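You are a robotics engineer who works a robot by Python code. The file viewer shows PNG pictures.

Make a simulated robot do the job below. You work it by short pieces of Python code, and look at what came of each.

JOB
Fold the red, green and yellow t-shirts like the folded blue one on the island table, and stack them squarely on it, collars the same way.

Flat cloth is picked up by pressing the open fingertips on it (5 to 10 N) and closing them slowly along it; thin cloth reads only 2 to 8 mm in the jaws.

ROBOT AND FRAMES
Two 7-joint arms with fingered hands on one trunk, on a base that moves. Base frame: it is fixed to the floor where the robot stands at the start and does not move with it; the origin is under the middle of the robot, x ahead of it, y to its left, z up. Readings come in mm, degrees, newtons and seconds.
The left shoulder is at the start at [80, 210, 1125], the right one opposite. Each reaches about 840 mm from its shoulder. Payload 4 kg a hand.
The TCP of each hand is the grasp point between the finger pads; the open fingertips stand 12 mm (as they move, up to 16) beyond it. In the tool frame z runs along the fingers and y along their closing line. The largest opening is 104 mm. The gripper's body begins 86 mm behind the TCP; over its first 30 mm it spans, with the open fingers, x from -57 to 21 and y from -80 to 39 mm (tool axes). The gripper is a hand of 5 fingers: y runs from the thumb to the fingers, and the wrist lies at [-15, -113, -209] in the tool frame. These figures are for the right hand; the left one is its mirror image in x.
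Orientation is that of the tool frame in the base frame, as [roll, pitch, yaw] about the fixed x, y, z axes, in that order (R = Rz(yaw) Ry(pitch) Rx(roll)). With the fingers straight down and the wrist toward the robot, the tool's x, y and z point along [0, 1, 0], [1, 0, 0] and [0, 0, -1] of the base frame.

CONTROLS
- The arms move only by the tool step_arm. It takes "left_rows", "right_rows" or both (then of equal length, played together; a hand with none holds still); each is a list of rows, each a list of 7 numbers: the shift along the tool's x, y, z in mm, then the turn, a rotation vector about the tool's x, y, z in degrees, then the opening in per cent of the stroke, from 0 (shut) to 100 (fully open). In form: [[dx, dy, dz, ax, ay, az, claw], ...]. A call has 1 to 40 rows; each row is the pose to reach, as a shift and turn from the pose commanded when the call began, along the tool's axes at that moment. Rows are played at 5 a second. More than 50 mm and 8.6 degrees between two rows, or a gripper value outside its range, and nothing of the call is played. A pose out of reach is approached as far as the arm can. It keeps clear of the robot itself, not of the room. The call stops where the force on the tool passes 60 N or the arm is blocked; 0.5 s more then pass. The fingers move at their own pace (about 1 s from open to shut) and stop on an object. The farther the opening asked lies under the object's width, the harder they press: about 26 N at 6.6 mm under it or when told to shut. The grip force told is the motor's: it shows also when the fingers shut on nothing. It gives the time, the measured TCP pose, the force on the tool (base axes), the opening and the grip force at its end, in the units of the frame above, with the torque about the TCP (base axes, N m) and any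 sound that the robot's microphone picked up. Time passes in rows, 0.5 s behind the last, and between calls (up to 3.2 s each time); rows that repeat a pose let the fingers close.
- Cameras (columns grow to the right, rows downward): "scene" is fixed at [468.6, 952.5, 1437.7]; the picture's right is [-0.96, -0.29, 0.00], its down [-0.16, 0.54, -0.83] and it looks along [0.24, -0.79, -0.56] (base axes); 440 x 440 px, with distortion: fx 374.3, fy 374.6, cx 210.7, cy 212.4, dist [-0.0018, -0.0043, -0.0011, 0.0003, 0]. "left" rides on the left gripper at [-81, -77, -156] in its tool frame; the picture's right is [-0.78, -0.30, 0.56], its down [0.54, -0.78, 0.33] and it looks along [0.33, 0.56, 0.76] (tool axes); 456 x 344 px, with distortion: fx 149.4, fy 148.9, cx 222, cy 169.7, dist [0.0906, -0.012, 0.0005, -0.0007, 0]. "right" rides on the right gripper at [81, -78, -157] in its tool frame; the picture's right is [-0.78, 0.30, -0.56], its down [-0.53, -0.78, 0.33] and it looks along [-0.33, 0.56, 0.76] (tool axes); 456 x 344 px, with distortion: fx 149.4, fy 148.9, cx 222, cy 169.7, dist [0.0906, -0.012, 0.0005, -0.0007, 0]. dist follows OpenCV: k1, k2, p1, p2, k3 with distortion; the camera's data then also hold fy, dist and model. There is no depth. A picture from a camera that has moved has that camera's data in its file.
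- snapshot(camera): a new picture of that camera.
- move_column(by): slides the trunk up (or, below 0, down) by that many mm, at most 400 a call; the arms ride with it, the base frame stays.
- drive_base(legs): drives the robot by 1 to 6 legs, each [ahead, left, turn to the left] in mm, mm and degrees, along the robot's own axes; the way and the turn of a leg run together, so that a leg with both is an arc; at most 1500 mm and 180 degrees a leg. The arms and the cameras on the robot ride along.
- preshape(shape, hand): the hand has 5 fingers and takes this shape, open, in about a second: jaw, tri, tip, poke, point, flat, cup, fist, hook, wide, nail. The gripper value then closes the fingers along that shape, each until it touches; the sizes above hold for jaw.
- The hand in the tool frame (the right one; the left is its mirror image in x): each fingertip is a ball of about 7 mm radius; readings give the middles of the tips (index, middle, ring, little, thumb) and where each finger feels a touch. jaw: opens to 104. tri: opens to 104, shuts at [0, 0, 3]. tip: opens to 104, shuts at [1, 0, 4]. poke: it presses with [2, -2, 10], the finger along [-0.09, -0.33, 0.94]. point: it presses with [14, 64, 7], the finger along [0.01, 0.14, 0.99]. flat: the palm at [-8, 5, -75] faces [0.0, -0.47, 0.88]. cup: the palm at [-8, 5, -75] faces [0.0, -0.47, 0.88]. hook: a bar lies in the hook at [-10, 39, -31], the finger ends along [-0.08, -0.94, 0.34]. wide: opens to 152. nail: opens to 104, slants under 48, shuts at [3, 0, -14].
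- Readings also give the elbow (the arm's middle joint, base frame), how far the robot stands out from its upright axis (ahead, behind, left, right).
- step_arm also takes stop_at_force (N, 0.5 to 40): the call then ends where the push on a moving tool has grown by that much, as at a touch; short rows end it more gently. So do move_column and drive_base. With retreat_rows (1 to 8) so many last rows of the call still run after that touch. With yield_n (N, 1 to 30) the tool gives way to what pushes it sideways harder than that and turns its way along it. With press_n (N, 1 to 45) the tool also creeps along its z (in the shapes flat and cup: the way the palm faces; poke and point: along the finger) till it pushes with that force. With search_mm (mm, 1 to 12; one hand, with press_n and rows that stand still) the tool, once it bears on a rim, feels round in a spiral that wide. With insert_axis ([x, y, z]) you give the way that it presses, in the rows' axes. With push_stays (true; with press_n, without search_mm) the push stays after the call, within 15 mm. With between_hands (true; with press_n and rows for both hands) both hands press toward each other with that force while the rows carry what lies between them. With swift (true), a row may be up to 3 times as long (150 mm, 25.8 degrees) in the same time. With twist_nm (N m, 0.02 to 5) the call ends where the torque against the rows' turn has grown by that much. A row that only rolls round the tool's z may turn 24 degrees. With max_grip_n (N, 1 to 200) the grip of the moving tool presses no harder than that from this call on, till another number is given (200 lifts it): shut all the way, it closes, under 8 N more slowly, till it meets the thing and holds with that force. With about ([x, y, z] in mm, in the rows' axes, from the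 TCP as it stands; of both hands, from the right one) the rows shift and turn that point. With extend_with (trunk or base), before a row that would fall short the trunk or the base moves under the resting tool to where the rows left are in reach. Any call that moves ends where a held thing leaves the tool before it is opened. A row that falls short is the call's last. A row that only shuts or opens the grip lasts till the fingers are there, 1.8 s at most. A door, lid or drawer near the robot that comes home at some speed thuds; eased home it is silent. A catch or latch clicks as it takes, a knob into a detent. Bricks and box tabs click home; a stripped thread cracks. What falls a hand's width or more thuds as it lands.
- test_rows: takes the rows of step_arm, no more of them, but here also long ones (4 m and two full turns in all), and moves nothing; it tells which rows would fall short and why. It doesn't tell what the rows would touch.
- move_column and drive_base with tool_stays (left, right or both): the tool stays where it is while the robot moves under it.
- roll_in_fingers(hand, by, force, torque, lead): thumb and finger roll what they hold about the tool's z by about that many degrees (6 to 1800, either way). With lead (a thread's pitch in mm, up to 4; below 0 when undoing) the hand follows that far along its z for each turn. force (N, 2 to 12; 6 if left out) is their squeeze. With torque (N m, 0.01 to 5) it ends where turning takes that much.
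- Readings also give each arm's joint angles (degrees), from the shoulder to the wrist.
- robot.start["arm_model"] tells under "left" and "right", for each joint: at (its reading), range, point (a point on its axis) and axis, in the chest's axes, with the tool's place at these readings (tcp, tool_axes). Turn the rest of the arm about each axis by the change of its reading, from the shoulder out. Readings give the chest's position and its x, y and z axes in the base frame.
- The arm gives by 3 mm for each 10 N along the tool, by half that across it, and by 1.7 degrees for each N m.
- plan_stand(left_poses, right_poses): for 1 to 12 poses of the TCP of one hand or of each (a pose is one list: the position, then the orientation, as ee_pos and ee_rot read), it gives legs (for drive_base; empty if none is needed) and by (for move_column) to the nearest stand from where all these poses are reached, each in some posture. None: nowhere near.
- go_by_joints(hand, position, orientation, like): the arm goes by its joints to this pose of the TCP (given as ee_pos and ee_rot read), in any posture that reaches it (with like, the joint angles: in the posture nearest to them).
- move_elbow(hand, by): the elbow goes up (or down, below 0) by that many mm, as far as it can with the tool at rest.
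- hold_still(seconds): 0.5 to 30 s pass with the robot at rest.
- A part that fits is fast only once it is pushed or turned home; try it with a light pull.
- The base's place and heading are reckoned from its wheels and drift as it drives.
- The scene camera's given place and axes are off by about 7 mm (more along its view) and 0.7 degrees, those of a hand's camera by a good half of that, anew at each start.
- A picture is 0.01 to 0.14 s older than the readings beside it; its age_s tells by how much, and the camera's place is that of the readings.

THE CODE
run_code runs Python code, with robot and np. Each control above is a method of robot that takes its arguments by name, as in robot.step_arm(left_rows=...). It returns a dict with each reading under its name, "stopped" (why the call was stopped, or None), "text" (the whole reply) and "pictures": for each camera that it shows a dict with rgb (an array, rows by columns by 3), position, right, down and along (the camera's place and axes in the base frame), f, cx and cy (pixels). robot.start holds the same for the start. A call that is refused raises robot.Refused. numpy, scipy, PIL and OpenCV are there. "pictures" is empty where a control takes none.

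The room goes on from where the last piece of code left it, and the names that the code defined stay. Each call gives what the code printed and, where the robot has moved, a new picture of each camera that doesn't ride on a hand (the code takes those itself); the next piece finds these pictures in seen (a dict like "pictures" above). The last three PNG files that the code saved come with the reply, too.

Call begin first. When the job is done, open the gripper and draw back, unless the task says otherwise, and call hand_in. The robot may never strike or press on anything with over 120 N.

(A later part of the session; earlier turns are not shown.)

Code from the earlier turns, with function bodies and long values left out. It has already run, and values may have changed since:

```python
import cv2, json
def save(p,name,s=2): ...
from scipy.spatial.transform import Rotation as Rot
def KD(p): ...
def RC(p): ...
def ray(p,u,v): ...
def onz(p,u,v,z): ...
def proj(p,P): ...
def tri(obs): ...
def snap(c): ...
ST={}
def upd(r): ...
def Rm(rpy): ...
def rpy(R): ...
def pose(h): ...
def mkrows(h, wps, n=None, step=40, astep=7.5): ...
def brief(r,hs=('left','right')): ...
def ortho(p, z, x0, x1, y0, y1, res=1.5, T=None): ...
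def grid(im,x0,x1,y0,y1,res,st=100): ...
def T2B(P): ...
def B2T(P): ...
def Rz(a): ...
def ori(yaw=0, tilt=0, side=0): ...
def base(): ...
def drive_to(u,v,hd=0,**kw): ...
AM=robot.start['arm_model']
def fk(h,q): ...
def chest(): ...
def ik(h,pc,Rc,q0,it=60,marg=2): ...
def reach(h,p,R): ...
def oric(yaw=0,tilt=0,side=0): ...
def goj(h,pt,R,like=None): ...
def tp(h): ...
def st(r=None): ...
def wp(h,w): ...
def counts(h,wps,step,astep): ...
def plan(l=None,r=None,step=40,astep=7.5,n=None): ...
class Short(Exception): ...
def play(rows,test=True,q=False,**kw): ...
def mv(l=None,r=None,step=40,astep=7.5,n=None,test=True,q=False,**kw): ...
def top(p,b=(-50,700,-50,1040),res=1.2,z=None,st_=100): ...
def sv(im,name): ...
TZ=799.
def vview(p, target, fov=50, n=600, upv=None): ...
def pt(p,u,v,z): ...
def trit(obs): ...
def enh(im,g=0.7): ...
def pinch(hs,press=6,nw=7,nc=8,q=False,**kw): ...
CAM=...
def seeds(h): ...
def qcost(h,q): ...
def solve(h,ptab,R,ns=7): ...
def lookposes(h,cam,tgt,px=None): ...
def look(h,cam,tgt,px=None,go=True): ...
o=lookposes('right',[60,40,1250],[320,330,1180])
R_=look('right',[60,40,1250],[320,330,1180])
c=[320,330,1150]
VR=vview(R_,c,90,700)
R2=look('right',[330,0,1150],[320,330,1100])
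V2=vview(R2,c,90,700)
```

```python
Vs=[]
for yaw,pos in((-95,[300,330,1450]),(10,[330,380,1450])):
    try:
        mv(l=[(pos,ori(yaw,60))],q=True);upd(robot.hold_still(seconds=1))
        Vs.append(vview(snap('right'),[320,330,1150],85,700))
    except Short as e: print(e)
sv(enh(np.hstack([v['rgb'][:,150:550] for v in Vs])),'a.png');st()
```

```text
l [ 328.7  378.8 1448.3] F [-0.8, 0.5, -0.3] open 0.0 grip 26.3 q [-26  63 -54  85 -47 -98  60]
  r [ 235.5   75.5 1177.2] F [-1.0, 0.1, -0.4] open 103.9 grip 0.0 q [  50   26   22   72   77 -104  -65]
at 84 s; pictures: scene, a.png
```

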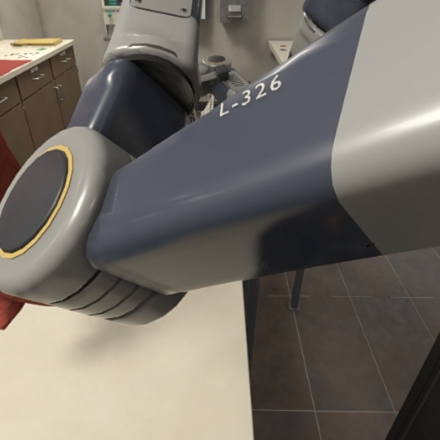

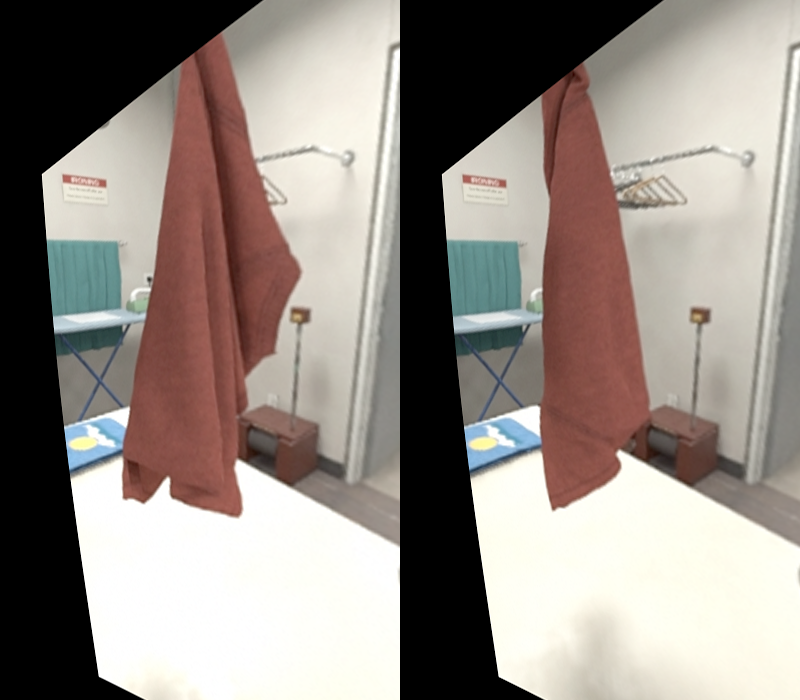

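```python
r=goj('right',[150,0,1100],ori(0,10),like=[-30,50,50,90,-30,-80,-30]);st(r)
mv(l=[([330,230,1330],ori(0,40))],q=True)
mv(l=[([330,330,1200],ori(-5,20)),([330,520,1000],ori(-10,0)),([330,680,870],ori(-20,0))],step=25)
r=upd(robot.move_column(by=-130,tool_stays='both'));st(r)
mv(r=[([300,230,1100],ori(0,0))],q=True)
R_=snap('right');L=snap('left');sv(enh(top(R_,(0,640,0,800),1.0)),'a.png')
```

```text
l [ 328.6  378.9 1448.3] F [0.3, -0.3, -1.2] open 0.0 grip 26.0 q [-26  63 -54  85 -47 -98  60]
  r [ 149.9    0.7 1099.7] F [-0.2, 1.5, 0.1] open 103.9 grip 0.1 q [  20   26   62   97   24 -101  -76]
  l [331.3 678.  869. ] F [0.2, -1.3, 0.1] open 0.0 grip 26.9 q [ 29  18 -39  56  27 -35 -24]
  r [ 150.5    2.5 1100.6] F [-0.7, 0.8, -0.1] open 103.9 grip 0.0 q [  20   26   62   97   24 -101  -76]
  l [332.2 676.9 870.3] F [0.0, -0.2, -0.1] open 0.0 grip 26.3 q [ 34  18 -40  82  21 -60 -16]
  r [ 149.7    0.7 1100.4] F [-0.4, -0.2, 0.0] open 103.9 grip 0.1 q [  49   34   25  105   34 -116  -51]
at 101 s; pictures: scene, a.png
```

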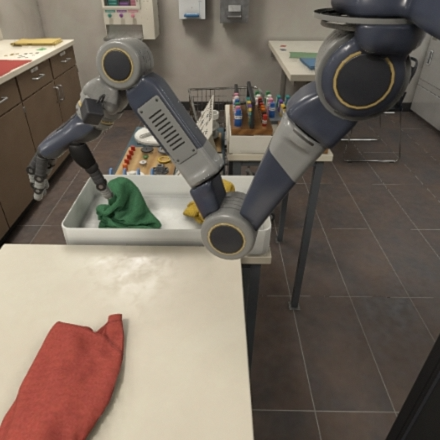

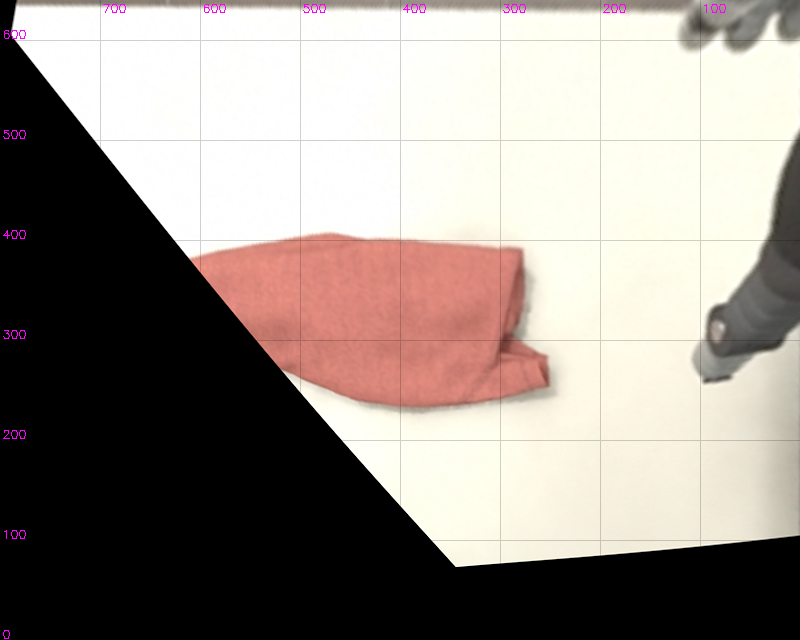

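```python
def campose(h,cam,R):
    return B2T(T2B(cam)-R@CAM[h][0])
def lookd(h,cam,R=None,q=True):
    if R is None: R=ori(0,0)
    w=[(campose(h,cam,R),R)]
    mv(**{h[0]:w},q=q);return snap(h)
R_=lookd('right',[280,270,1030],ori(30,0));A=enh(top(R_,(180,460,180,520),0.5,z=TZ+10,st_=50))
R2=lookd('right',[260,130,1010],ori(50,10));B=vview(R2,[320,280,810],60,560)
sv(np.hstack([A,enh(B['rgb'])]),'a.png');st()
```

```text
l [331.1 678.9 869.6] F [1.2, -0.4, -0.6] open 0.0 grip 26.2 q [ 34  17 -40  83  21 -60 -16]
  r [388.5 155.9 867.3] F [0.6, 0.9, 0.5] open 103.9 grip 0.1 q [ 30  46   5  33  45 -77 -94]
at 106 s; pictures: scene, a.png
```

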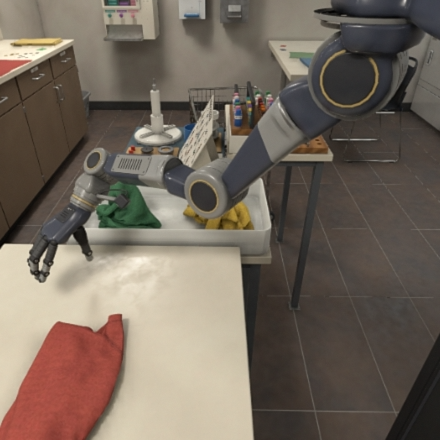

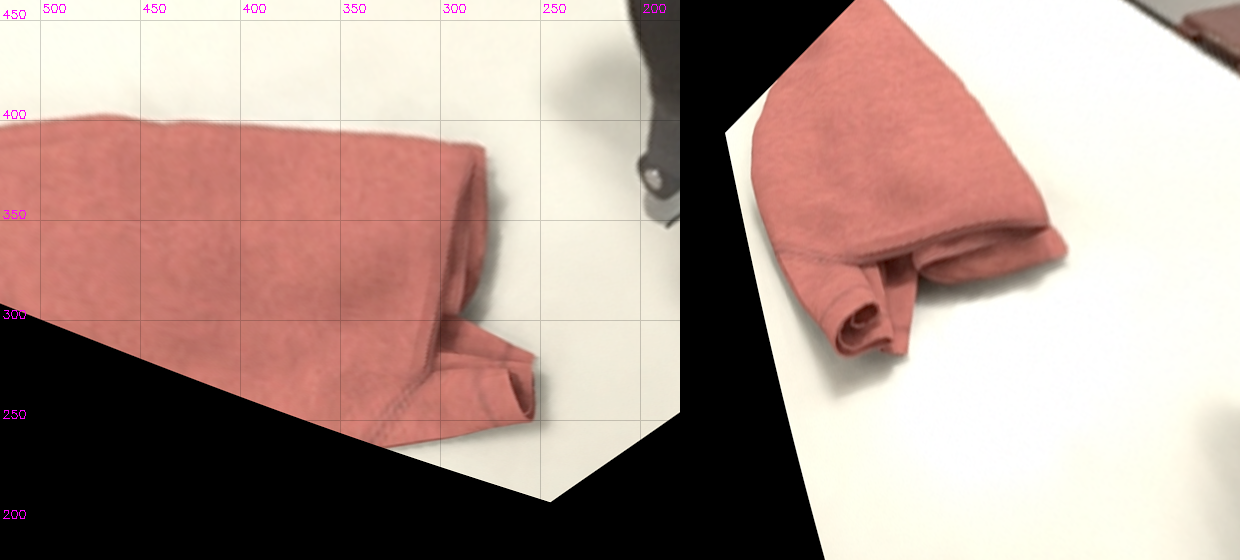

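```python
r=goj('right',[266,270,920],ori(15,0),like=[-40,50,70,90,-30,-60,-20])
mv(r=[([266,272,845],None,70)],n=[5],q=True)
pinch(['right'])
mv(l=[([300,690,950],ori(-20,0))],r=[([280,270,950],ori(20,0))],step=20)
r=upd(robot.move_column(by=130))
mv(l=[([300,690,1350],ori(-20,45))],r=[([300,270,1350],ori(20,45))],step=30)
L=snap('left');R_=snap('right');sv(enh(np.hstack([L['rgb'],R_['rgb']])),'a.png')
```

```text
l [331.  678.1 869.7] F [0.4, -1.6, -0.3] open 0.0 grip 25.8 q [ 34  18 -40  82  21 -60 -16]
  r [268.4 272.  813.5] F [-0.3, -0.7, 7.1] open 5.1 grip 25.3 q [-62  15  90  85  14 -59 -51]
   touch None
  l [300.  690.8 948.7] F [0.4, -1.2, -0.4] open 0.0 grip 25.9 q [ 37  17 -38  99  21 -76 -15]
  r [279.9 270.  946.2] F [0.2, -0.2, -0.2] open 3.2 grip 26.0 q [-43  27  74 102   4 -86 -54]
  l [ 301.1  688.6 1351.7] F [0.3, -0.2, 0.1] open 0.0 grip 26.1 q [ 42  20 -27 129  40 -66 -14]
  r [ 300.6  269.7 1350.2] F [-0.2, 0.7, 0.7] open 2.8 grip 26.3 q [ -30   47   73  125   30 -101  -56]
at 127 s; pictures: scene, a.png
```

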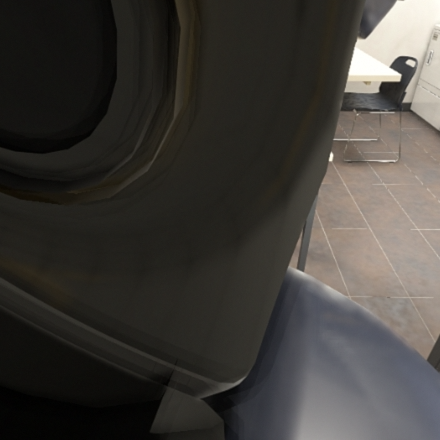

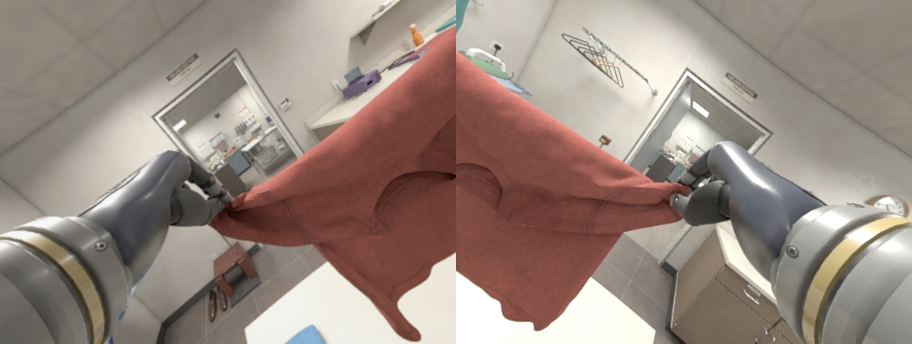

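```python
c=[300,480,1180]
VL=vview(L,c,100,700);VR=vview(R_,c,100,700)
sv(enh(np.hstack([VL['rgb'],VR['rgb']]),.6),'a.png')
```

```text
at 127 s; pictures: a.png
```

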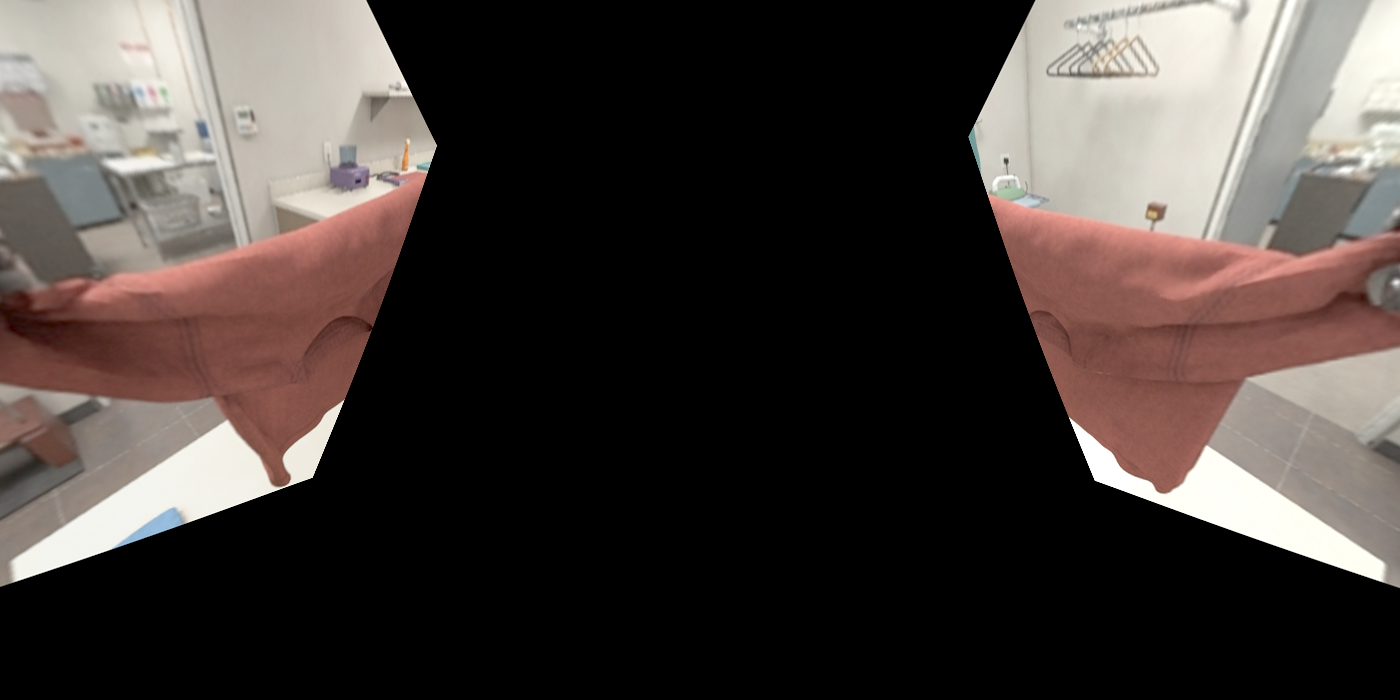

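```python
def col_to(z,stay=None):
    d=z-ST['chest position'][2];dn,up=ST['trunk travel left (down, up)'];d=min(max(d,dn+2),up-2)
    while abs(d)>3:
        s=float(np.clip(d,-400,400));kw={} if stay is None else {'tool_stays':stay}
        r=upd(robot.move_column(by=s,**kw));d-=s
        if r['stopped']: st(r);break
def shift(d,tilt=None,yaw=None,sep=0,**kw):
    d=np.array(d,float);W={}
    for h,sg in(('left',1),('right',-1)):
        R=None if tilt is None else ori(-sg*yaw,tilt)
        W[h[0]]=[(tp(h)+d+[0,sg*sep/2,0],R)]
    return mv(**W,**kw)
shift([-60,0,-50],tilt=30,yaw=20,q=True)
drive_to(-540,400);st()
col_to(1230)
shift([0,0,890-tp('left')[2]],tilt=10,yaw=20)
L=snap('left');R_=snap('right');sv(enh(np.hstack([L['rgb'],R_['rgb']])),'a.png')
```

```text
base [-535.7  401.7    0.3] None
  l [ -94.   587.3 1301.3] F [0.1, 0.2, 0.3] open 0.0 grip 26.3 q [ 44  16 -28 137  37 -85 -12]
  r [ -91.6  167.6 1301.2] F [-0.8, -0.3, -0.5] open 2.8 grip 25.4 q [ -27   38   68  132   26 -112  -49]
  l [-93.1 588.3 889.3] F [0.4, -0.2, 0.0] open 0.0 grip 25.7 q [ 41  -3 -30 117  22 -74 -30]
  r [-90.6 169.3 889.9] F [-0.5, 1.6, -0.5] open 2.8 grip 25.8 q [-59   1  80 115  29 -78 -38]
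at 138 s; pictures: scene, a.png
```

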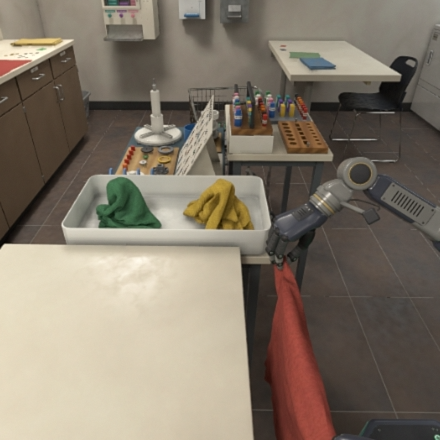

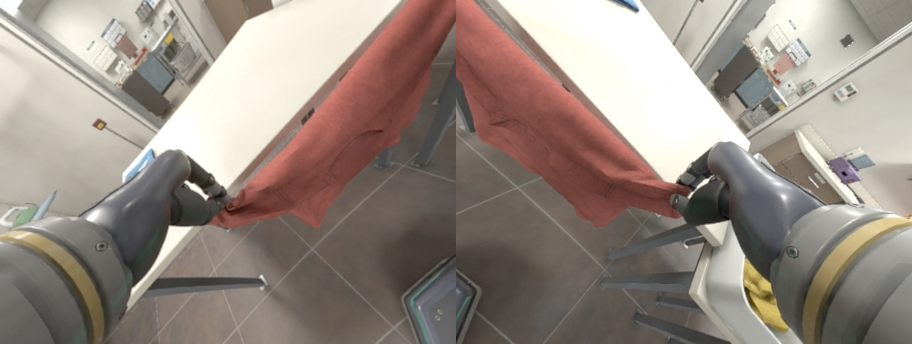

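```python
shift([180,0,-20],step=25,q=True)
drive_to(-170,400)
shift([0,0,-40],step=20)
def release(hs,g=55,up=100,back=(0,0),n=4):
    mv(**{h[0]:[(None,None,g)] for h in hs},n=[n],q=True,test=False)
    mv(**{h[0]:[(tp(h)+[back[0],back[1],up],None)] for h in hs},step=25,q=True,test=False)
release(['left','right'])
col_to(1400)
mv(l=[([250,600,1150],ori(-10,0),100)],r=[([250,200,1150],ori(10,0),100)],q=True)
L=snap('left');R_=snap('right');b=(0,640,0,800);sv(enh(np.hstack([top(L,b,1.1),top(R_,b,1.1)])),'a.png')
```

```text
base [-174.4  397.8    0.7] None
  l [447.2 588.6 827.2] F [0.9, 0.0, 0.0] open 0.0 grip 25.9 q [ 27  29 -34  72  30 -51 -19]
  r [450.  169.  829.5] F [-0.1, -1.1, -0.5] open 2.8 grip 25.8 q [-22  38  60  70   7 -65 -61]
at 155 s; pictures: scene, a.png
```

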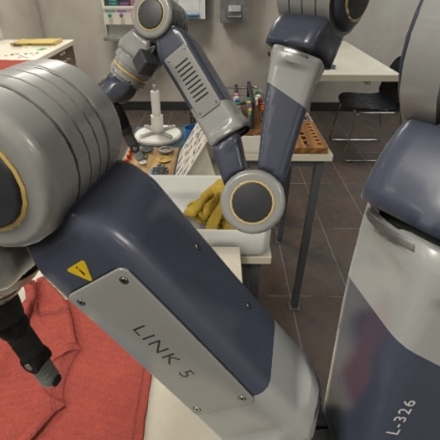

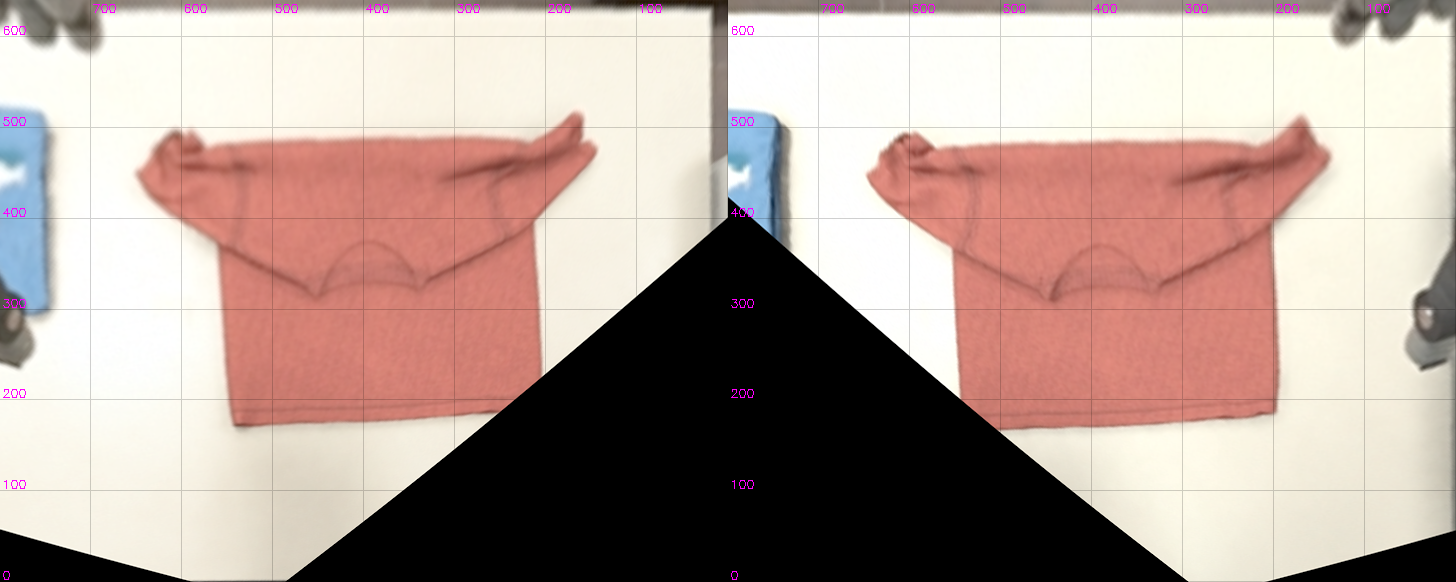

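```python
LOG=[];DRV=[0]
_snap0=snap
def snap(c):
    p=_snap0(c);p['cam']=c;p['base']=tuple(np.round(ST['robot x, y, heading'],0));LOG.append(p);return p
col_to(1300)
mv(l=[([192,527,880],ori(-10,0),42)],r=[([205,218,880],ori(10,0),42)],q=True)
L=snap('left');R_=snap('right');sv(enh(np.hstack([top(L,(100,400,350,650),.6,st_=50),top(R_,(100,400,100,400),.6,st_=50)])),'a.png')
```

```text
at 161 s; pictures: scene, a.png
```

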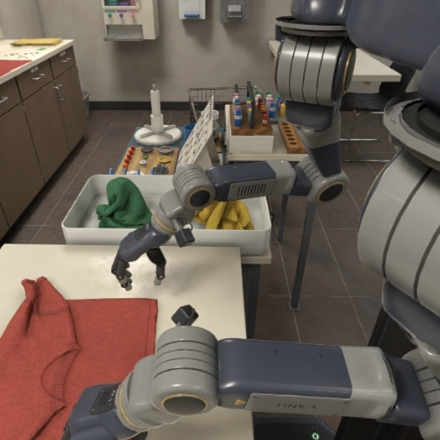

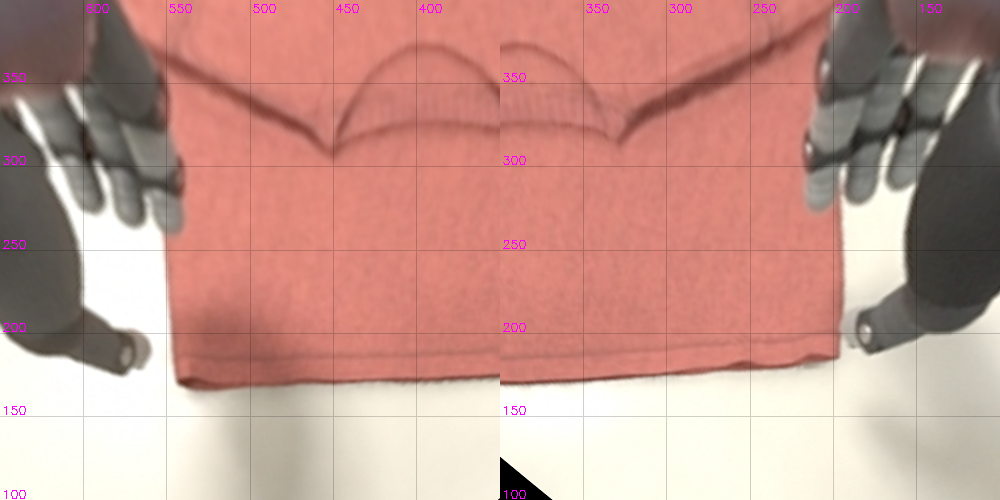

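```python
mv(l=[([187,527,822],None)],r=[([202,213,822],None)],step=25,q=True)
pinch(['left','right'],nw=6)
L=snap('left');R_=snap('right');A=np.hstack([L['rgb'],R_['rgb']])
shift([30,0,80],step=20)
L=snap('left');R_=snap('right');sv(enh(np.vstack([A,np.hstack([L['rgb'],R_['rgb']])])),'a.png')
```

```text
l [187.1 527.8 812.9] F [-0.8, 0.6, 7.0] open 8.6 grip 26.6 q [ 33 -25 -31 105  -2 -47 -18]
  r [202.7 212.7 812.7] F [0.6, -1.1, 6.6] open 6.4 grip 26.0 q [-61 -29  39 105   7 -45  18]
   touch None
   touch None
  l [218.2 528.  888.3] F [-0.2, -0.9, 0.8] open 5.2 grip 25.9 q [ 34 -15 -40 114  -5 -65  -9]
  r [233.  212.3 888.2] F [-0.5, -0.2, 0.2] open 5.5 grip 25.8 q [-67 -22  55 114  12 -63   8]
at 170 s; pictures: scene, a.png
```

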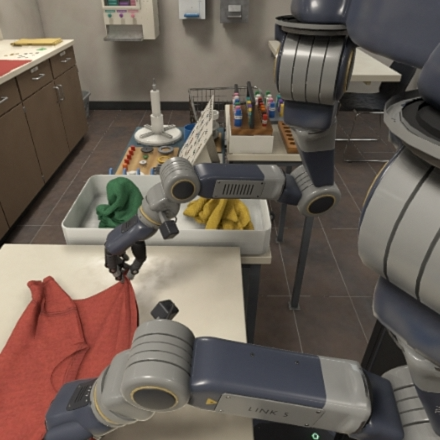

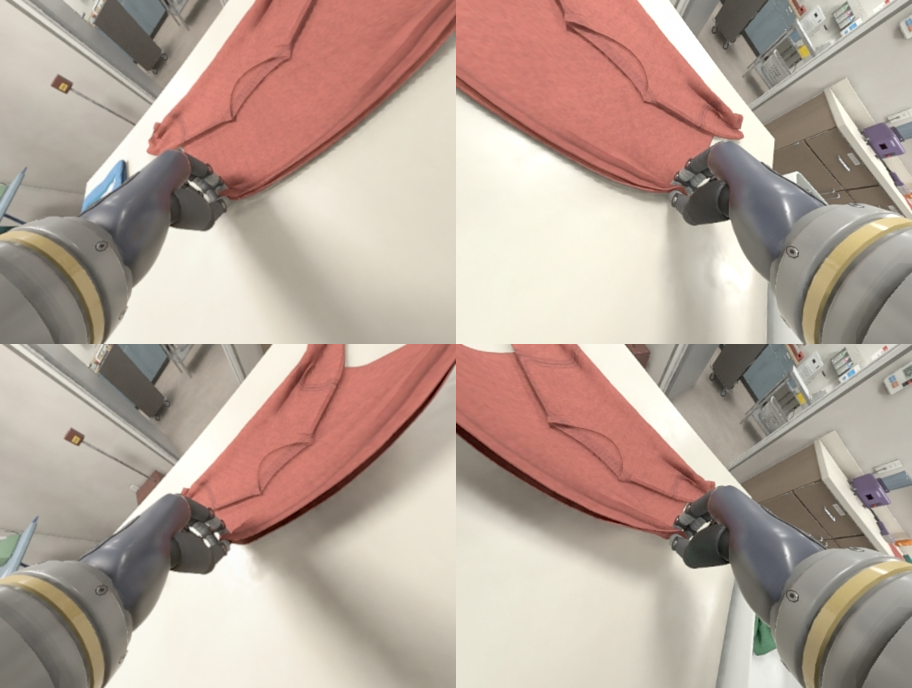

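```python
shift([120,0,120],tilt=10,yaw=15,step=30,q=True)
col_to(1440)
shift([130,0,1340-tp('left')[2]],tilt=45,yaw=15,step=30,q=True)
shift([590-tp('left')[0],10,0],tilt=50,yaw=15,step=20)
L=snap('left');R_=snap('right');c=[590,380,1100];sv(enh(np.hstack([vview(L,c,90,500)['rgb'],vview(R_,c,90,500)['rgb']])),'a.png')
```

```text
l [ 591.6  538.2 1341. ] F [0.3, 0.4, 0.4] open 4.1 grip 26.0 q [ 19  53 -34  72  26 -29   3]
  r [ 606.7  221.3 1341.3] F [-0.7, 0.4, 0.3] open 4.9 grip 25.8 q [-21  62  54  67  21 -49 -63]
at 180 s; pictures: scene, a.png
```

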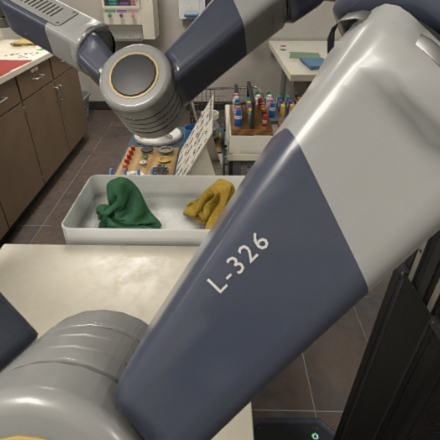

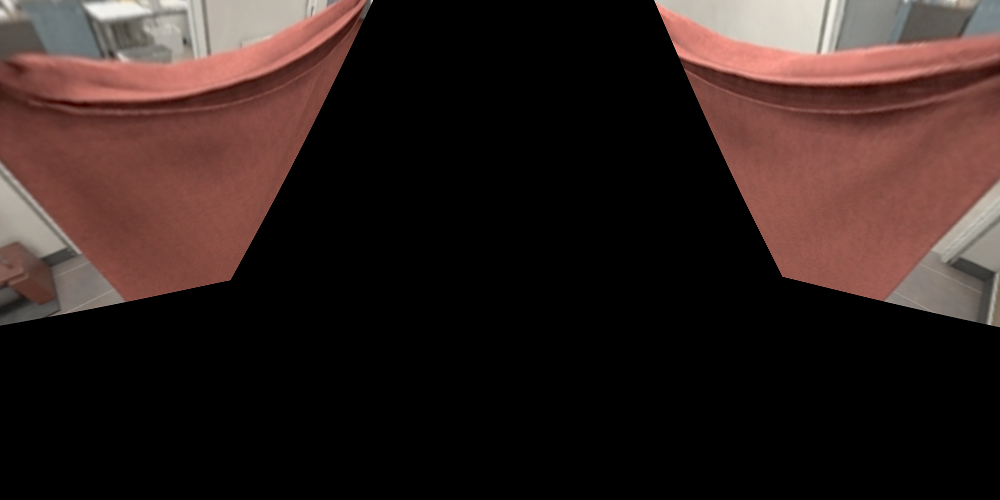

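```python
def both(path,vl,vr,yaw=15,**kw):
    # path: list of (u,z,tilt)
    return mv(l=[([u,vl,z],ori(-yaw,t)) for u,z,t in path],r=[([u,vr,z],ori(yaw,t)) for u,z,t in path],**kw)
both([(570,1260,42),(450,1130,25),(300,980,10),(160,870,0),(70,828,0)],540,220,step=25)
release(['left','right'],g=50,back=(-10,0))
def overview(b=(0,640,0,800),res=1.1,u=250,z=1150,vl=600,vr=200):
    global L,R_
    mv(l=[([u,vl,z],ori(-10,0))],r=[([u,vr,z],ori(10,0))],q=True)
    L=snap('left');R_=snap('right');sv(enh(np.hstack([top(L,b,res),top(R_,b,res)])),'a.png')
overview()
```

```text
l [ 70.7 542.2 826.2] F [0.2, 0.3, -0.5] open 4.2 grip 25.8 q [ 18 -36  -8  86  34 -21 -57]
  r [ 72.6 222.  826.3] F [0.9, 0.2, 0.3] open 5.0 grip 25.8 q [-31 -37   8  87  -8 -14  18]
at 197 s; pictures: scene, a.png
```

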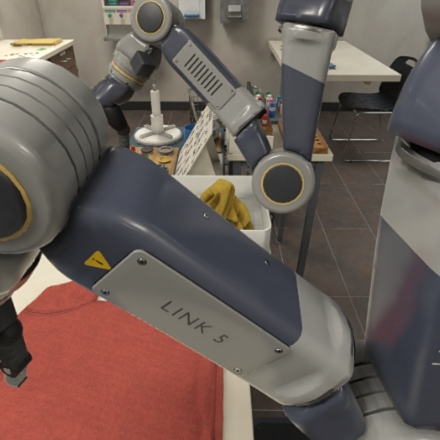

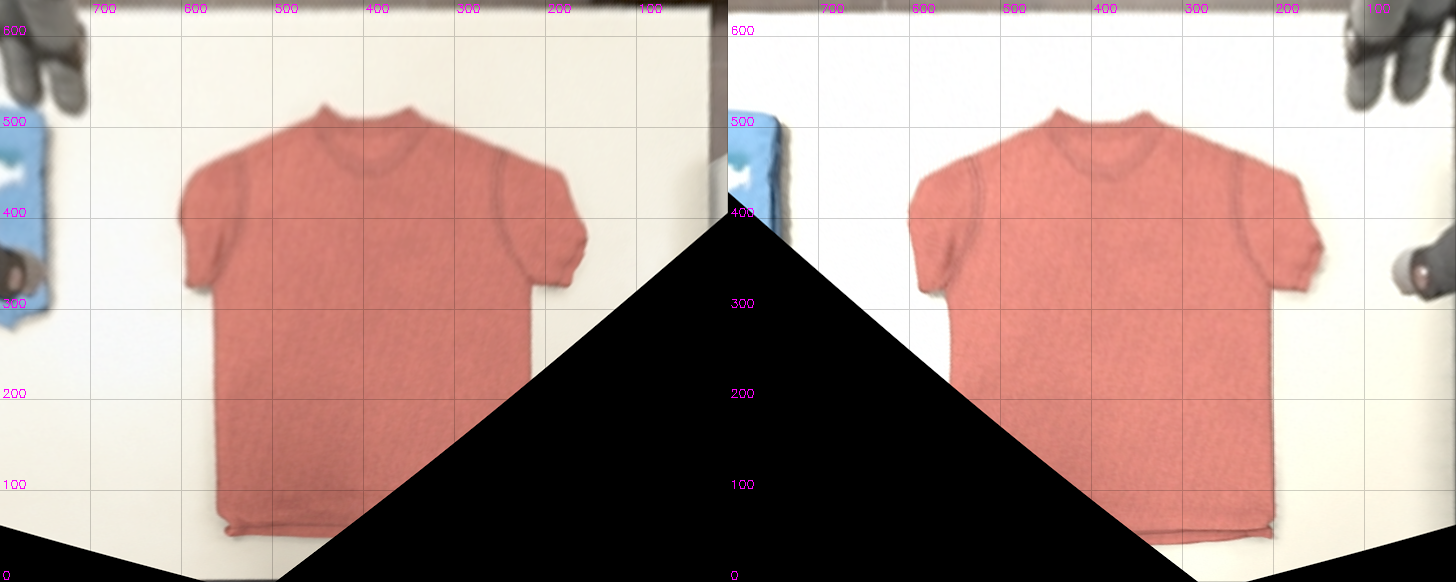

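```python
col_to(1300)
mv(l=[([400,620,900],ori(-30,0))],r=[([400,150,900],ori(30,0))],q=True)
L=snap('left');R_=snap('right')
sv(enh(np.hstack([top(L,(280,560,330,660),.5,st_=50),top(R_,(280,560,110,440),.5,st_=50)])),'a.png')
mv(l=[([330,700,880],ori(-70,15))],r=[([330,70,880],ori(70,15))],q=True)
L=snap('left');R_=snap('right')
sv(enh(np.hstack([vview(L,[400,570,800],55,500)['rgb'],vview(R_,[400,190,800],55,500)['rgb']])),'b.png')
```

```text
at 204 s; pictures: scene, a.png, b.png
```

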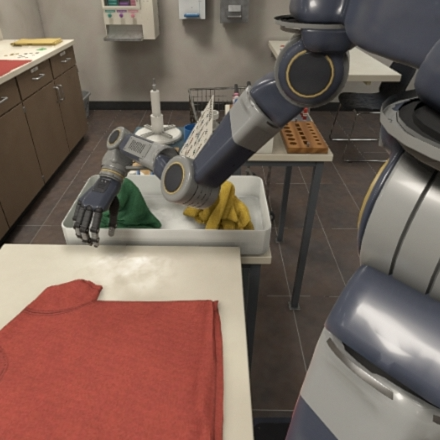

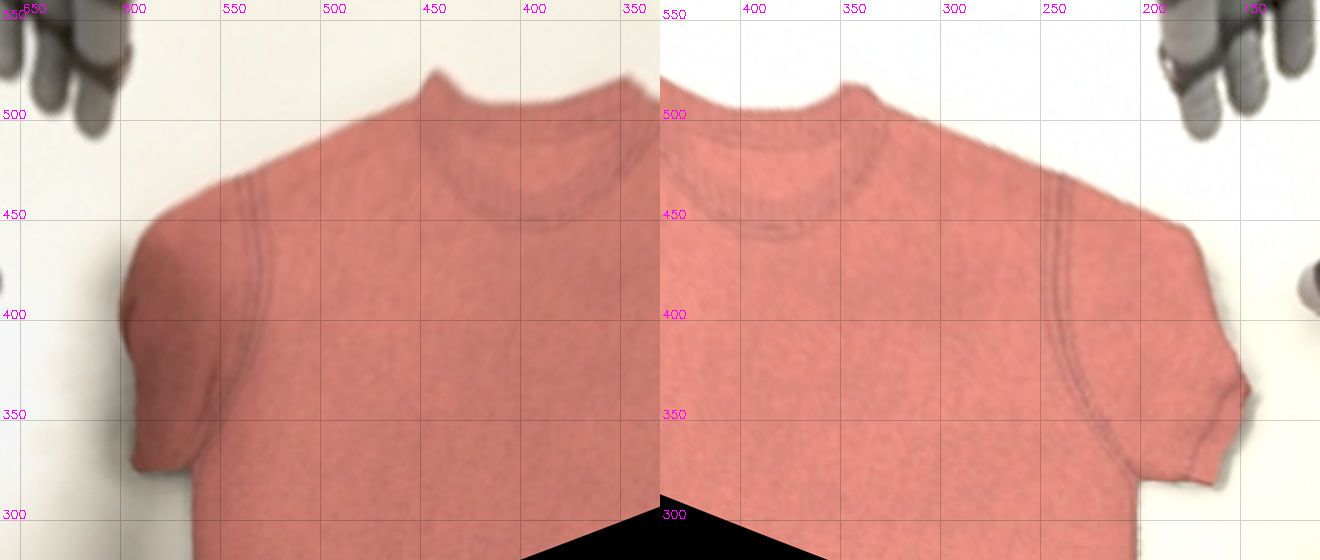

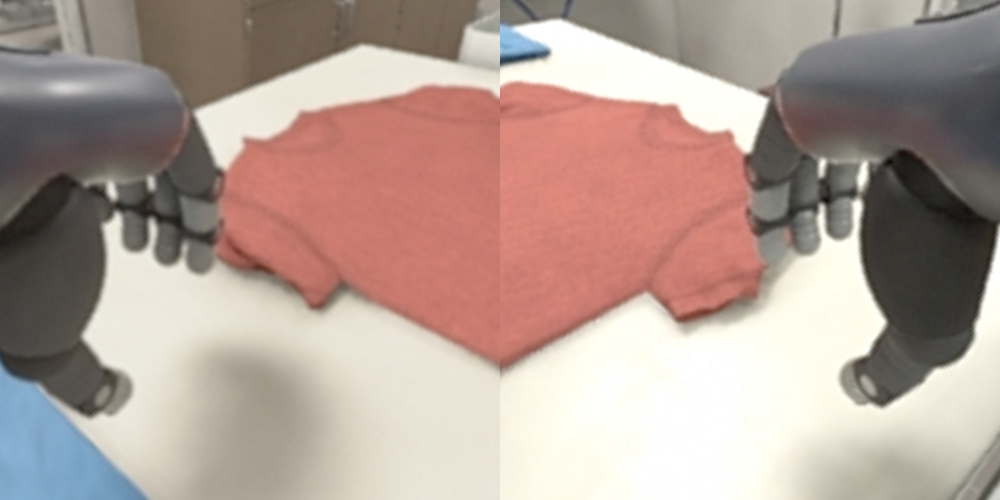

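```python
n0=len(LOG)-6
for (ul,vl,z,yaw,tilt) in [(300,620,960,-10,0),(200,560,1000,10,0),(380,560,1000,-90,0),(450,600,950,-110,0),(200,650,1050,-40,10),(150,600,900,-20,10),(400,520,1000,20,-10)]:
    try:
        mv(l=[([ul,vl,z],ori(yaw,tilt))],r=[([ul,770-vl,z],ori(-yaw,tilt))],q=True)
        upd(robot.hold_still(seconds=0.5));snap('left');snap('right')
    except Short as e: print(e)
from scipy.spatial import cKDTree
from scipy.optimize import least_squares
def cmask(rgb,col):
    f=rgb.astype(float);r,g,b=f[...,0],f[...,1],f[...,2];s=r+g+b+1
    if col=='red': return (r/s>0.46)&(g/s<0.30)&(s>70)
    if col=='green': return (g/s>0.41)&(r/s<0.30)&(s>50)
    if col=='yellow': return (b/s<0.21)&(g/s>0.34)&(r/s>0.39)&(s>90)
    if col=='blue': return (b/s>0.42)&(s>90)
from skimage import measure
```

```text
left hand would fall short: row 3 (row 3: joint 4 at its end (1 is at the shoulder); short by 18.0 mm and 4.0 degrees; no clear posture reaches the last pose from here; it does with the base 100.0 mm ahead and 0.0 to the left; it does with the tool turned by [20.0, -22.0, 0.0] degrees about the base axes; with extend_with the robot looks for a place from which the rows are in reach)
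right hand would fall short: row 3 (row 3: joint 4 at its end (1 is at the shoulder); short by 18.0 mm and 4.0 degrees; no clear posture reaches the last pose from here; it does with the base 100.0 mm ahead and 0.0 to the left; it does with the tool turned by [18.0, -24.0, 0.0] degrees about the base axes; with extend_with the robot looks for a place from which the rows are in reach)
left 
  stopped: None ["right hand out of reach, approached as far as the arm can: row 5 (row 5: the arm would meet the robot's body; short by 18.0 mm and 2.0 degrees)"]
  l [148.9 601.1 899.9] F [0.1, -0.3, 0.0] open 50.7 grip 0.0 q [ 66 -36 -22 124  32 -74 -76]
  r [158.  165.7 916.4] F [-0.8, 0.2, -0.3] open 51.1 grip 0.0 q [ 43 -25  -2 124  41 -76 -64]
left hand would fall short: row 5, 6, 7, 8 (row 5: joint 1 at its end (1 is at the shoulder); short by 13.0 mm and 2.0 degrees; another posture of the arm reaches the last pose; with extend_with the robot looks for a place from which the rows are in reach)
left 
Traceback (most recent call last):
  File "code37", line 16, in <module>
    from skimage import measure
ModuleNotFoundError: No module named 'skimage'
at 217 s; pictures: scene
```

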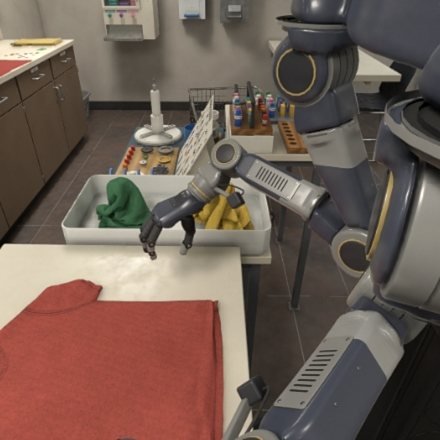

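```python
def contour(p,col='red'):
    rgb=cv2.resize(p['rgb'],None,fx=3,fy=3,interpolation=cv2.INTER_CUBIC)
    m0=cmask(rgb,col);g=cv2.GaussianBlur(rgb[...,2].astype(np.float32),(0,0),1)
    near=cv2.dilate(m0.astype(np.uint8),np.ones((13,13)))>0
    mx=cv2.dilate(g,np.ones((21,21)));mn=cv2.erode(g,np.ones((21,21)))
    m=((near&(g<(mx+mn)/2)&(mx>150))|(cv2.erode(m0.astype(np.uint8),np.ones((9,9)))>0)).astype(np.uint8)
    cs,_=cv2.findContours(m,cv2.RETR_EXTERNAL,cv2.CHAIN_APPROX_NONE);c=max(cs,key=len)[:,0,:]
    oth=((~m0)&(rgb.astype(int).sum(2)<380)&~near).astype(np.uint8);oth=cv2.dilate(oth,np.ones((31,31)))
    ok=(oth[c[:,1],c[:,0]]==0)&(mx[c[:,1],c[:,0]]>150)&(c.min(1)>12)&(c[:,0]<rgb.shape[1]-12)&(c[:,1]<rgb.shape[0]-12)
    c=(c[ok][::6]-1)/3.
    K,D=KD(p);n=cv2.undistortPointsIter(c.reshape(-1,1,2).astype(float),K,D,None,None,(3,100,1e-9))[:,0]
    return np.c_[n,np.ones(len(n))]
VW=[(p,contour(p)) for p in LOG[n0:]]
print([(p['cam'],len(c)) for p,c in VW])
def bp(x,p,n):
    d=x[:6] if p['cam']=='left' else x[6:]
    M=RC(p).T;o=p['position']+M@d[:3];D=n@(M@Rot.from_rotvec(np.radians(d[3:])).as_matrix()).T
    return B2T(o+D*((TZ+4-o[2])/D[:,2:3]))[:,:2]
x=np.zeros(12)
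for it in range(6):
    P=[bp(x,p,n) for p,n in VW];pairs=[]
    for i in range(len(VW)):
        for j in range(len(VW)):
            if i==j: continue
            t=cKDTree(P[j]);d,k=t.query(P[i],k=5);ok=(d[:,0]<15)&(d[:,4]<25)
            nb=P[j][k[ok]];nb=nb-nb.mean(1,keepdims=True);w,v=np.linalg.eigh(np.einsum('nki,nkj->nij',nb,nb))
            pairs.append((i,j,np.where(ok)[0],k[ok,0],v[:,:,0]))
    def res(x):
        P=[bp(x,p,n) for p,n in VW]
        return np.concatenate([((P[i][a]-P[j][b])*nn).sum(1) for i,j,a,b,nn in pairs]+[x/np.array([4,4,4,.4,.4,.4]*2)*8])
    print(it,np.sqrt(np.mean(res(x)**2)).round(2),end=' ')
    x=least_squares(res,x,loss='soft_l1',f_scale=2).x;print(x.round(2))
im=np.full((640,800,3),255,np.uint8)
for p,n in VW:
    for u,v in bp(x,p,n): cv2.circle(im,(int(800-v),int(640-u)),1,(255,0,0) if p['cam']=='left' else (0,0,255),-1)
sv(grid(im,0,640,0,800,1),'a.png')
```

```text
[('left', 241), ('right', 236), ('left', 103), ('right', 207), ('left', 163), ('right', 164), ('left', 133), ('right', 212), ('left', 209), ('right', 272), ('left', 209), ('right', 113), ('left', 274), ('right', 249), ('left', 249), ('right', 225)]
0 5.92 [  2.45 -10.04  -5.92  -0.55   0.41   0.23  -1.89  -4.5    0.28  -0.54   0.29  -0.17]
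1 3.61 [  2.13 -10.63  -6.39  -0.52   0.54   0.29  -1.83  -5.17   0.6   -0.61   0.31  -0.21]
2 3.54 [  2.07 -10.62  -6.35  -0.5    0.56   0.3   -1.79  -5.15   0.66  -0.61   0.31  -0.21]
3 3.53 [  2.07 -10.61  -6.35  -0.5    0.56   0.3   -1.78  -5.15   0.67  -0.61   0.31  -0.21]
4 3.53 [  2.07 -10.61  -6.34  -0.5    0.56   0.3   -1.78  -5.15   0.67  -0.61   0.31  -0.21]
5 3.53 [  2.07 -10.61  -6.35  -0.5    0.56   0.3   -1.78  -5.15   0.67  -0.61   0.31  -0.21]
at 217 s; pictures: a.png
```

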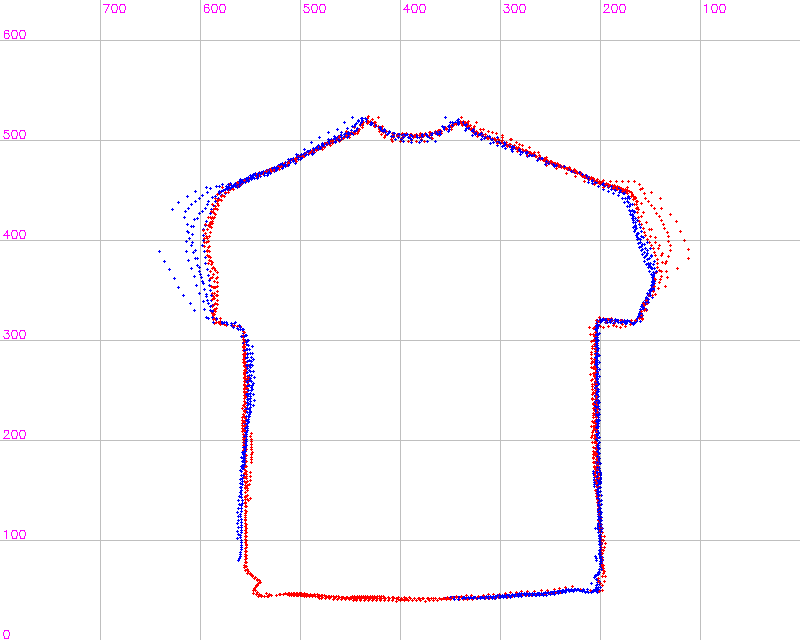

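```python
VW2=[]
for p,n in VW:
    P=bp(x,p,n);ok=~((P[:,0]>300)&(np.abs(P[:,1]-380)>170));VW2.append((p,n[ok]))
VW=VW2
for it in range(4):
    P=[bp(x,p,n) for p,n in VW];pairs=[]
    for i in range(len(VW)):
        for j in range(len(VW)):
            if i==j: continue
            t=cKDTree(P[j]);d,k=t.query(P[i],k=5);ok=(d[:,0]<10)&(d[:,4]<25)
            nb=P[j][k[ok]];nb=nb-nb.mean(1,keepdims=True);w,v=np.linalg.eigh(np.einsum('nki,nkj->nij',nb,nb))
            pairs.append((i,j,np.where(ok)[0],k[ok,0],v[:,:,0]))
    def res(x):
        P=[bp(x,p,n) for p,n in VW]
        return np.concatenate([((P[i][a]-P[j][b])*nn).sum(1) for i,j,a,b,nn in pairs])
    x=least_squares(lambda x:np.r_[res(x)/20,x/np.array([4,4,4,.4,.4,.4]*2)],x).x;print(np.sqrt(np.mean(res(x)**2)).round(2),x.round(2))
CAL=x.copy()
def corr(p,x=None):
    x=CAL if x is None else x
    if p['cam']=='scene' or p.get('corr'): return p
    d=x[:6] if p['cam']=='left' else x[6:];M=RC(p).T;q=dict(p);q['position']=p['position']+M@d[:3]
    M=M@Rot.from_rotvec(np.radians(d[3:])).as_matrix();q['right'],q['down'],q['along']=M.T;q['corr']=True;return q
upd(robot.hold_still(seconds=.5));ims=[]
for h in('left','right'):
    p=snap(h);pos,R=pose(h);tips=np.array(ST[h+'_fingertips'])@R.T+pos
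    im=cv2.resize(enh(p['rgb']),None,fx=6,fy=6,interpolation=cv2.INTER_CUBIC)
    for pp,col in((p,(255,0,0)),(corr(p),(0,200,0))):
        for (u,v),t in zip(proj(pp,tips),tips): cv2.circle(im,(int(u*6+2.5),int(v*6+2.5)),int(6*149*7/np.linalg.norm(t-pp['position'])),col,1)
    ims.append(im[6*150:6*260,6*175:6*275])
sv(np.hstack(ims),'a.png')
```

```text
2.78 [ 1.26 -9.01 -4.74 -0.2   0.69  0.36 -1.61 -4.78  0.99 -0.44  0.24 -0.29]
2.78 [ 1.15 -8.87 -4.61 -0.17  0.7   0.37 -1.58 -4.72  1.02 -0.41  0.23 -0.3 ]
2.77 [ 1.11 -8.86 -4.59 -0.16  0.71  0.37 -1.57 -4.69  0.99 -0.41  0.23 -0.3 ]
2.76 [ 1.11 -8.87 -4.57 -0.16  0.71  0.37 -1.58 -4.69  0.97 -0.41  0.24 -0.3 ]
at 218 s; pictures: scene, a.png
```

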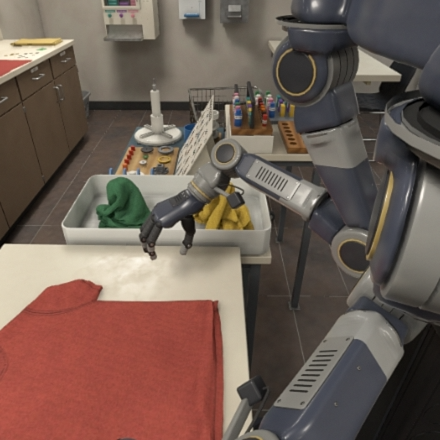

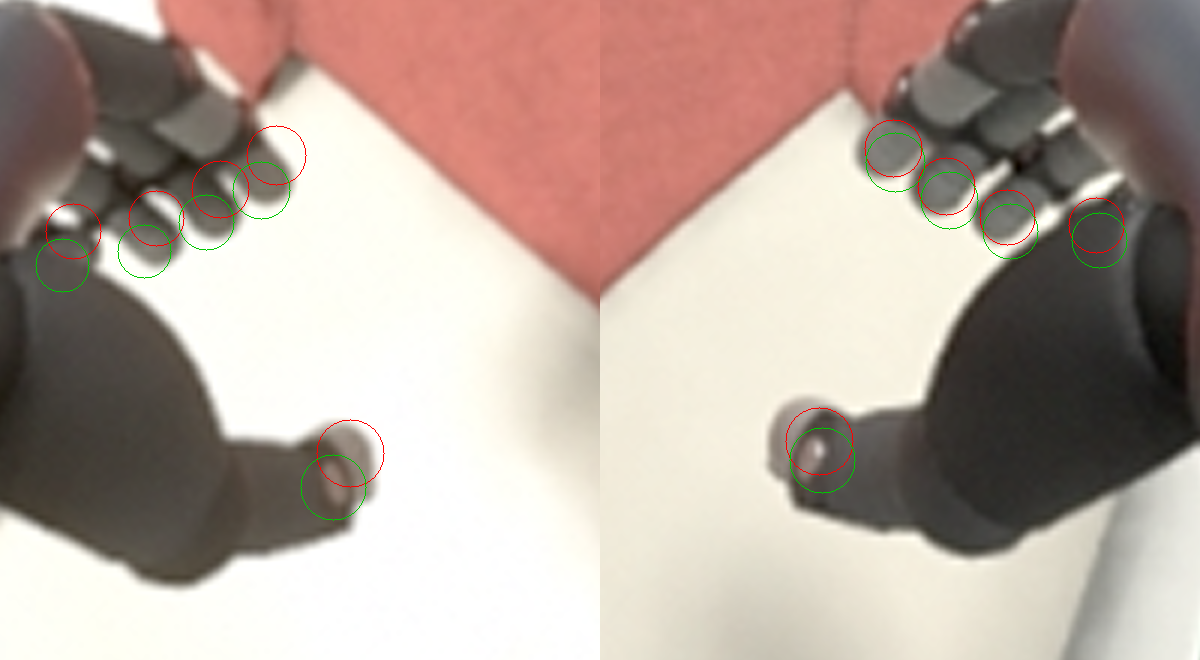

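```python
CAL=np.r_[x[:6]*0.62,x[6:]*0.1]
def snap(c):
    p=_snap0(c);p['cam']=c;p['base']=tuple(np.round(ST['robot x, y, heading'],0));LOG.append(p);return corr(p)
def home(z=1000,u=280):
    b=base()
    goj('left',[b[0]+460,b[1]+220,z],ori(-10,0),like=[45,40,-70,95,20,-65,15])
    goj('right',[b[0]+460,b[1]-220,z],ori(10,0),like=[-45,40,70,95,-20,-65,-15])
home();st()
B1=lookd('left',[330,880,1130],ori(0,0));B2=lookd('left',[250,760,1080],ori(40,0));B3=lookd('left',[300,960,1080],ori(-20,0))
sv(np.hstack([top(p,(250,570,700,980),0.6,z=TZ+12,st_=50) for p in(B1,B2,B3)]),'a.png')
```

```text
l [ 285.6  618.3 1000.6] F [-0.4, 1.1, -0.3] open 50.7 grip 0.0 q [ 65  30 -70 115  28 -85   9]
  r [286.  178.2 999. ] F [0.2, 0.2, 0.2] open 51.1 grip 0.0 q [-44  27  66 115  -4 -95 -37]
Traceback (most recent call last):
  File "code40", line 10, in <module>
    B1=lookd('left',[330,880,1130],ori(0,0));B2=lookd('left',[250,760,1080],ori(40,0));B3=lookd('left',[300,960,1080],ori(-20,0))
                                                                                          ~~~~~^^^^^^^^^^^^^^^^^^^^^^^^^^^^^^^^^^
  File "code27", line 7, in lookd
    mv(**{h[0]:w},q=q);return snap(h)
    ~~^^^^^^^^^^^^^^^^
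  File "code11", line 29, in mv
    return play(plan(l,r,step,astep,n),test,q,**kw)
  File "code11", line 23, in play
    if 'fall short' in t: raise Short(t.split('fingertips at')[0])
                          ^^^^^^^^^^^^^^^^^^^^^^^^^^^^^^^^^^^^^^^^
Short: left hand would fall short: row 9 (row 9: joint 4 at its end (1 is at the shoulder); short by 19.0 mm and 5.0 degrees; no clear posture reaches the last pose from here; it does with the base 71.0 mm ahead and 71.0 to the left; it does with the tool turned by [30.0, -2.0, 0.0] degrees about the base axes; with extend_with the robot looks for a place from which the rows are in reach)
left
at 228 s; pictures: scene
```

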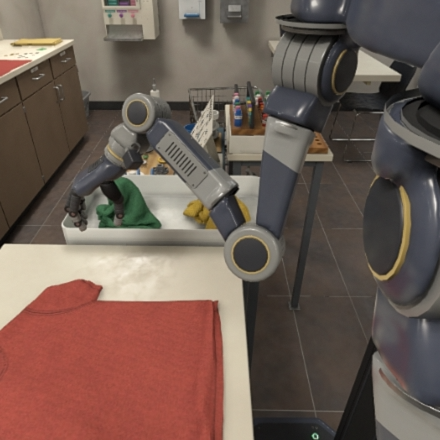

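```python
B3=lookd('left',[230,900,1080],ori(0,10))
sv(np.hstack([top(p,(250,570,700,980),0.6,z=TZ+12,st_=50) for p in(B1,B2,B3)]),'a.png')
def sun(p):
    m=cmask(p['rgb'],'yellow')|((p['rgb'][...,0]>200)&(p['rgb'][...,2]<170)&(p['rgb'][...,1]>180)&(p['rgb'][...,0].astype(int)-p['rgb'][...,2]>70))
    n,l,s,c=cv2.connectedComponentsWithStats(m.astype(np.uint8));k=1+np.argmax(s[1:,4]);return c[k]
print(trit([(p,*sun(p)) for p in(B1,B2,B3)]))
```

```text
(array([396. , 832.9, 809.9]), [0.9, 1.4, 0.6])
at 230 s; pictures: scene, a.png
```

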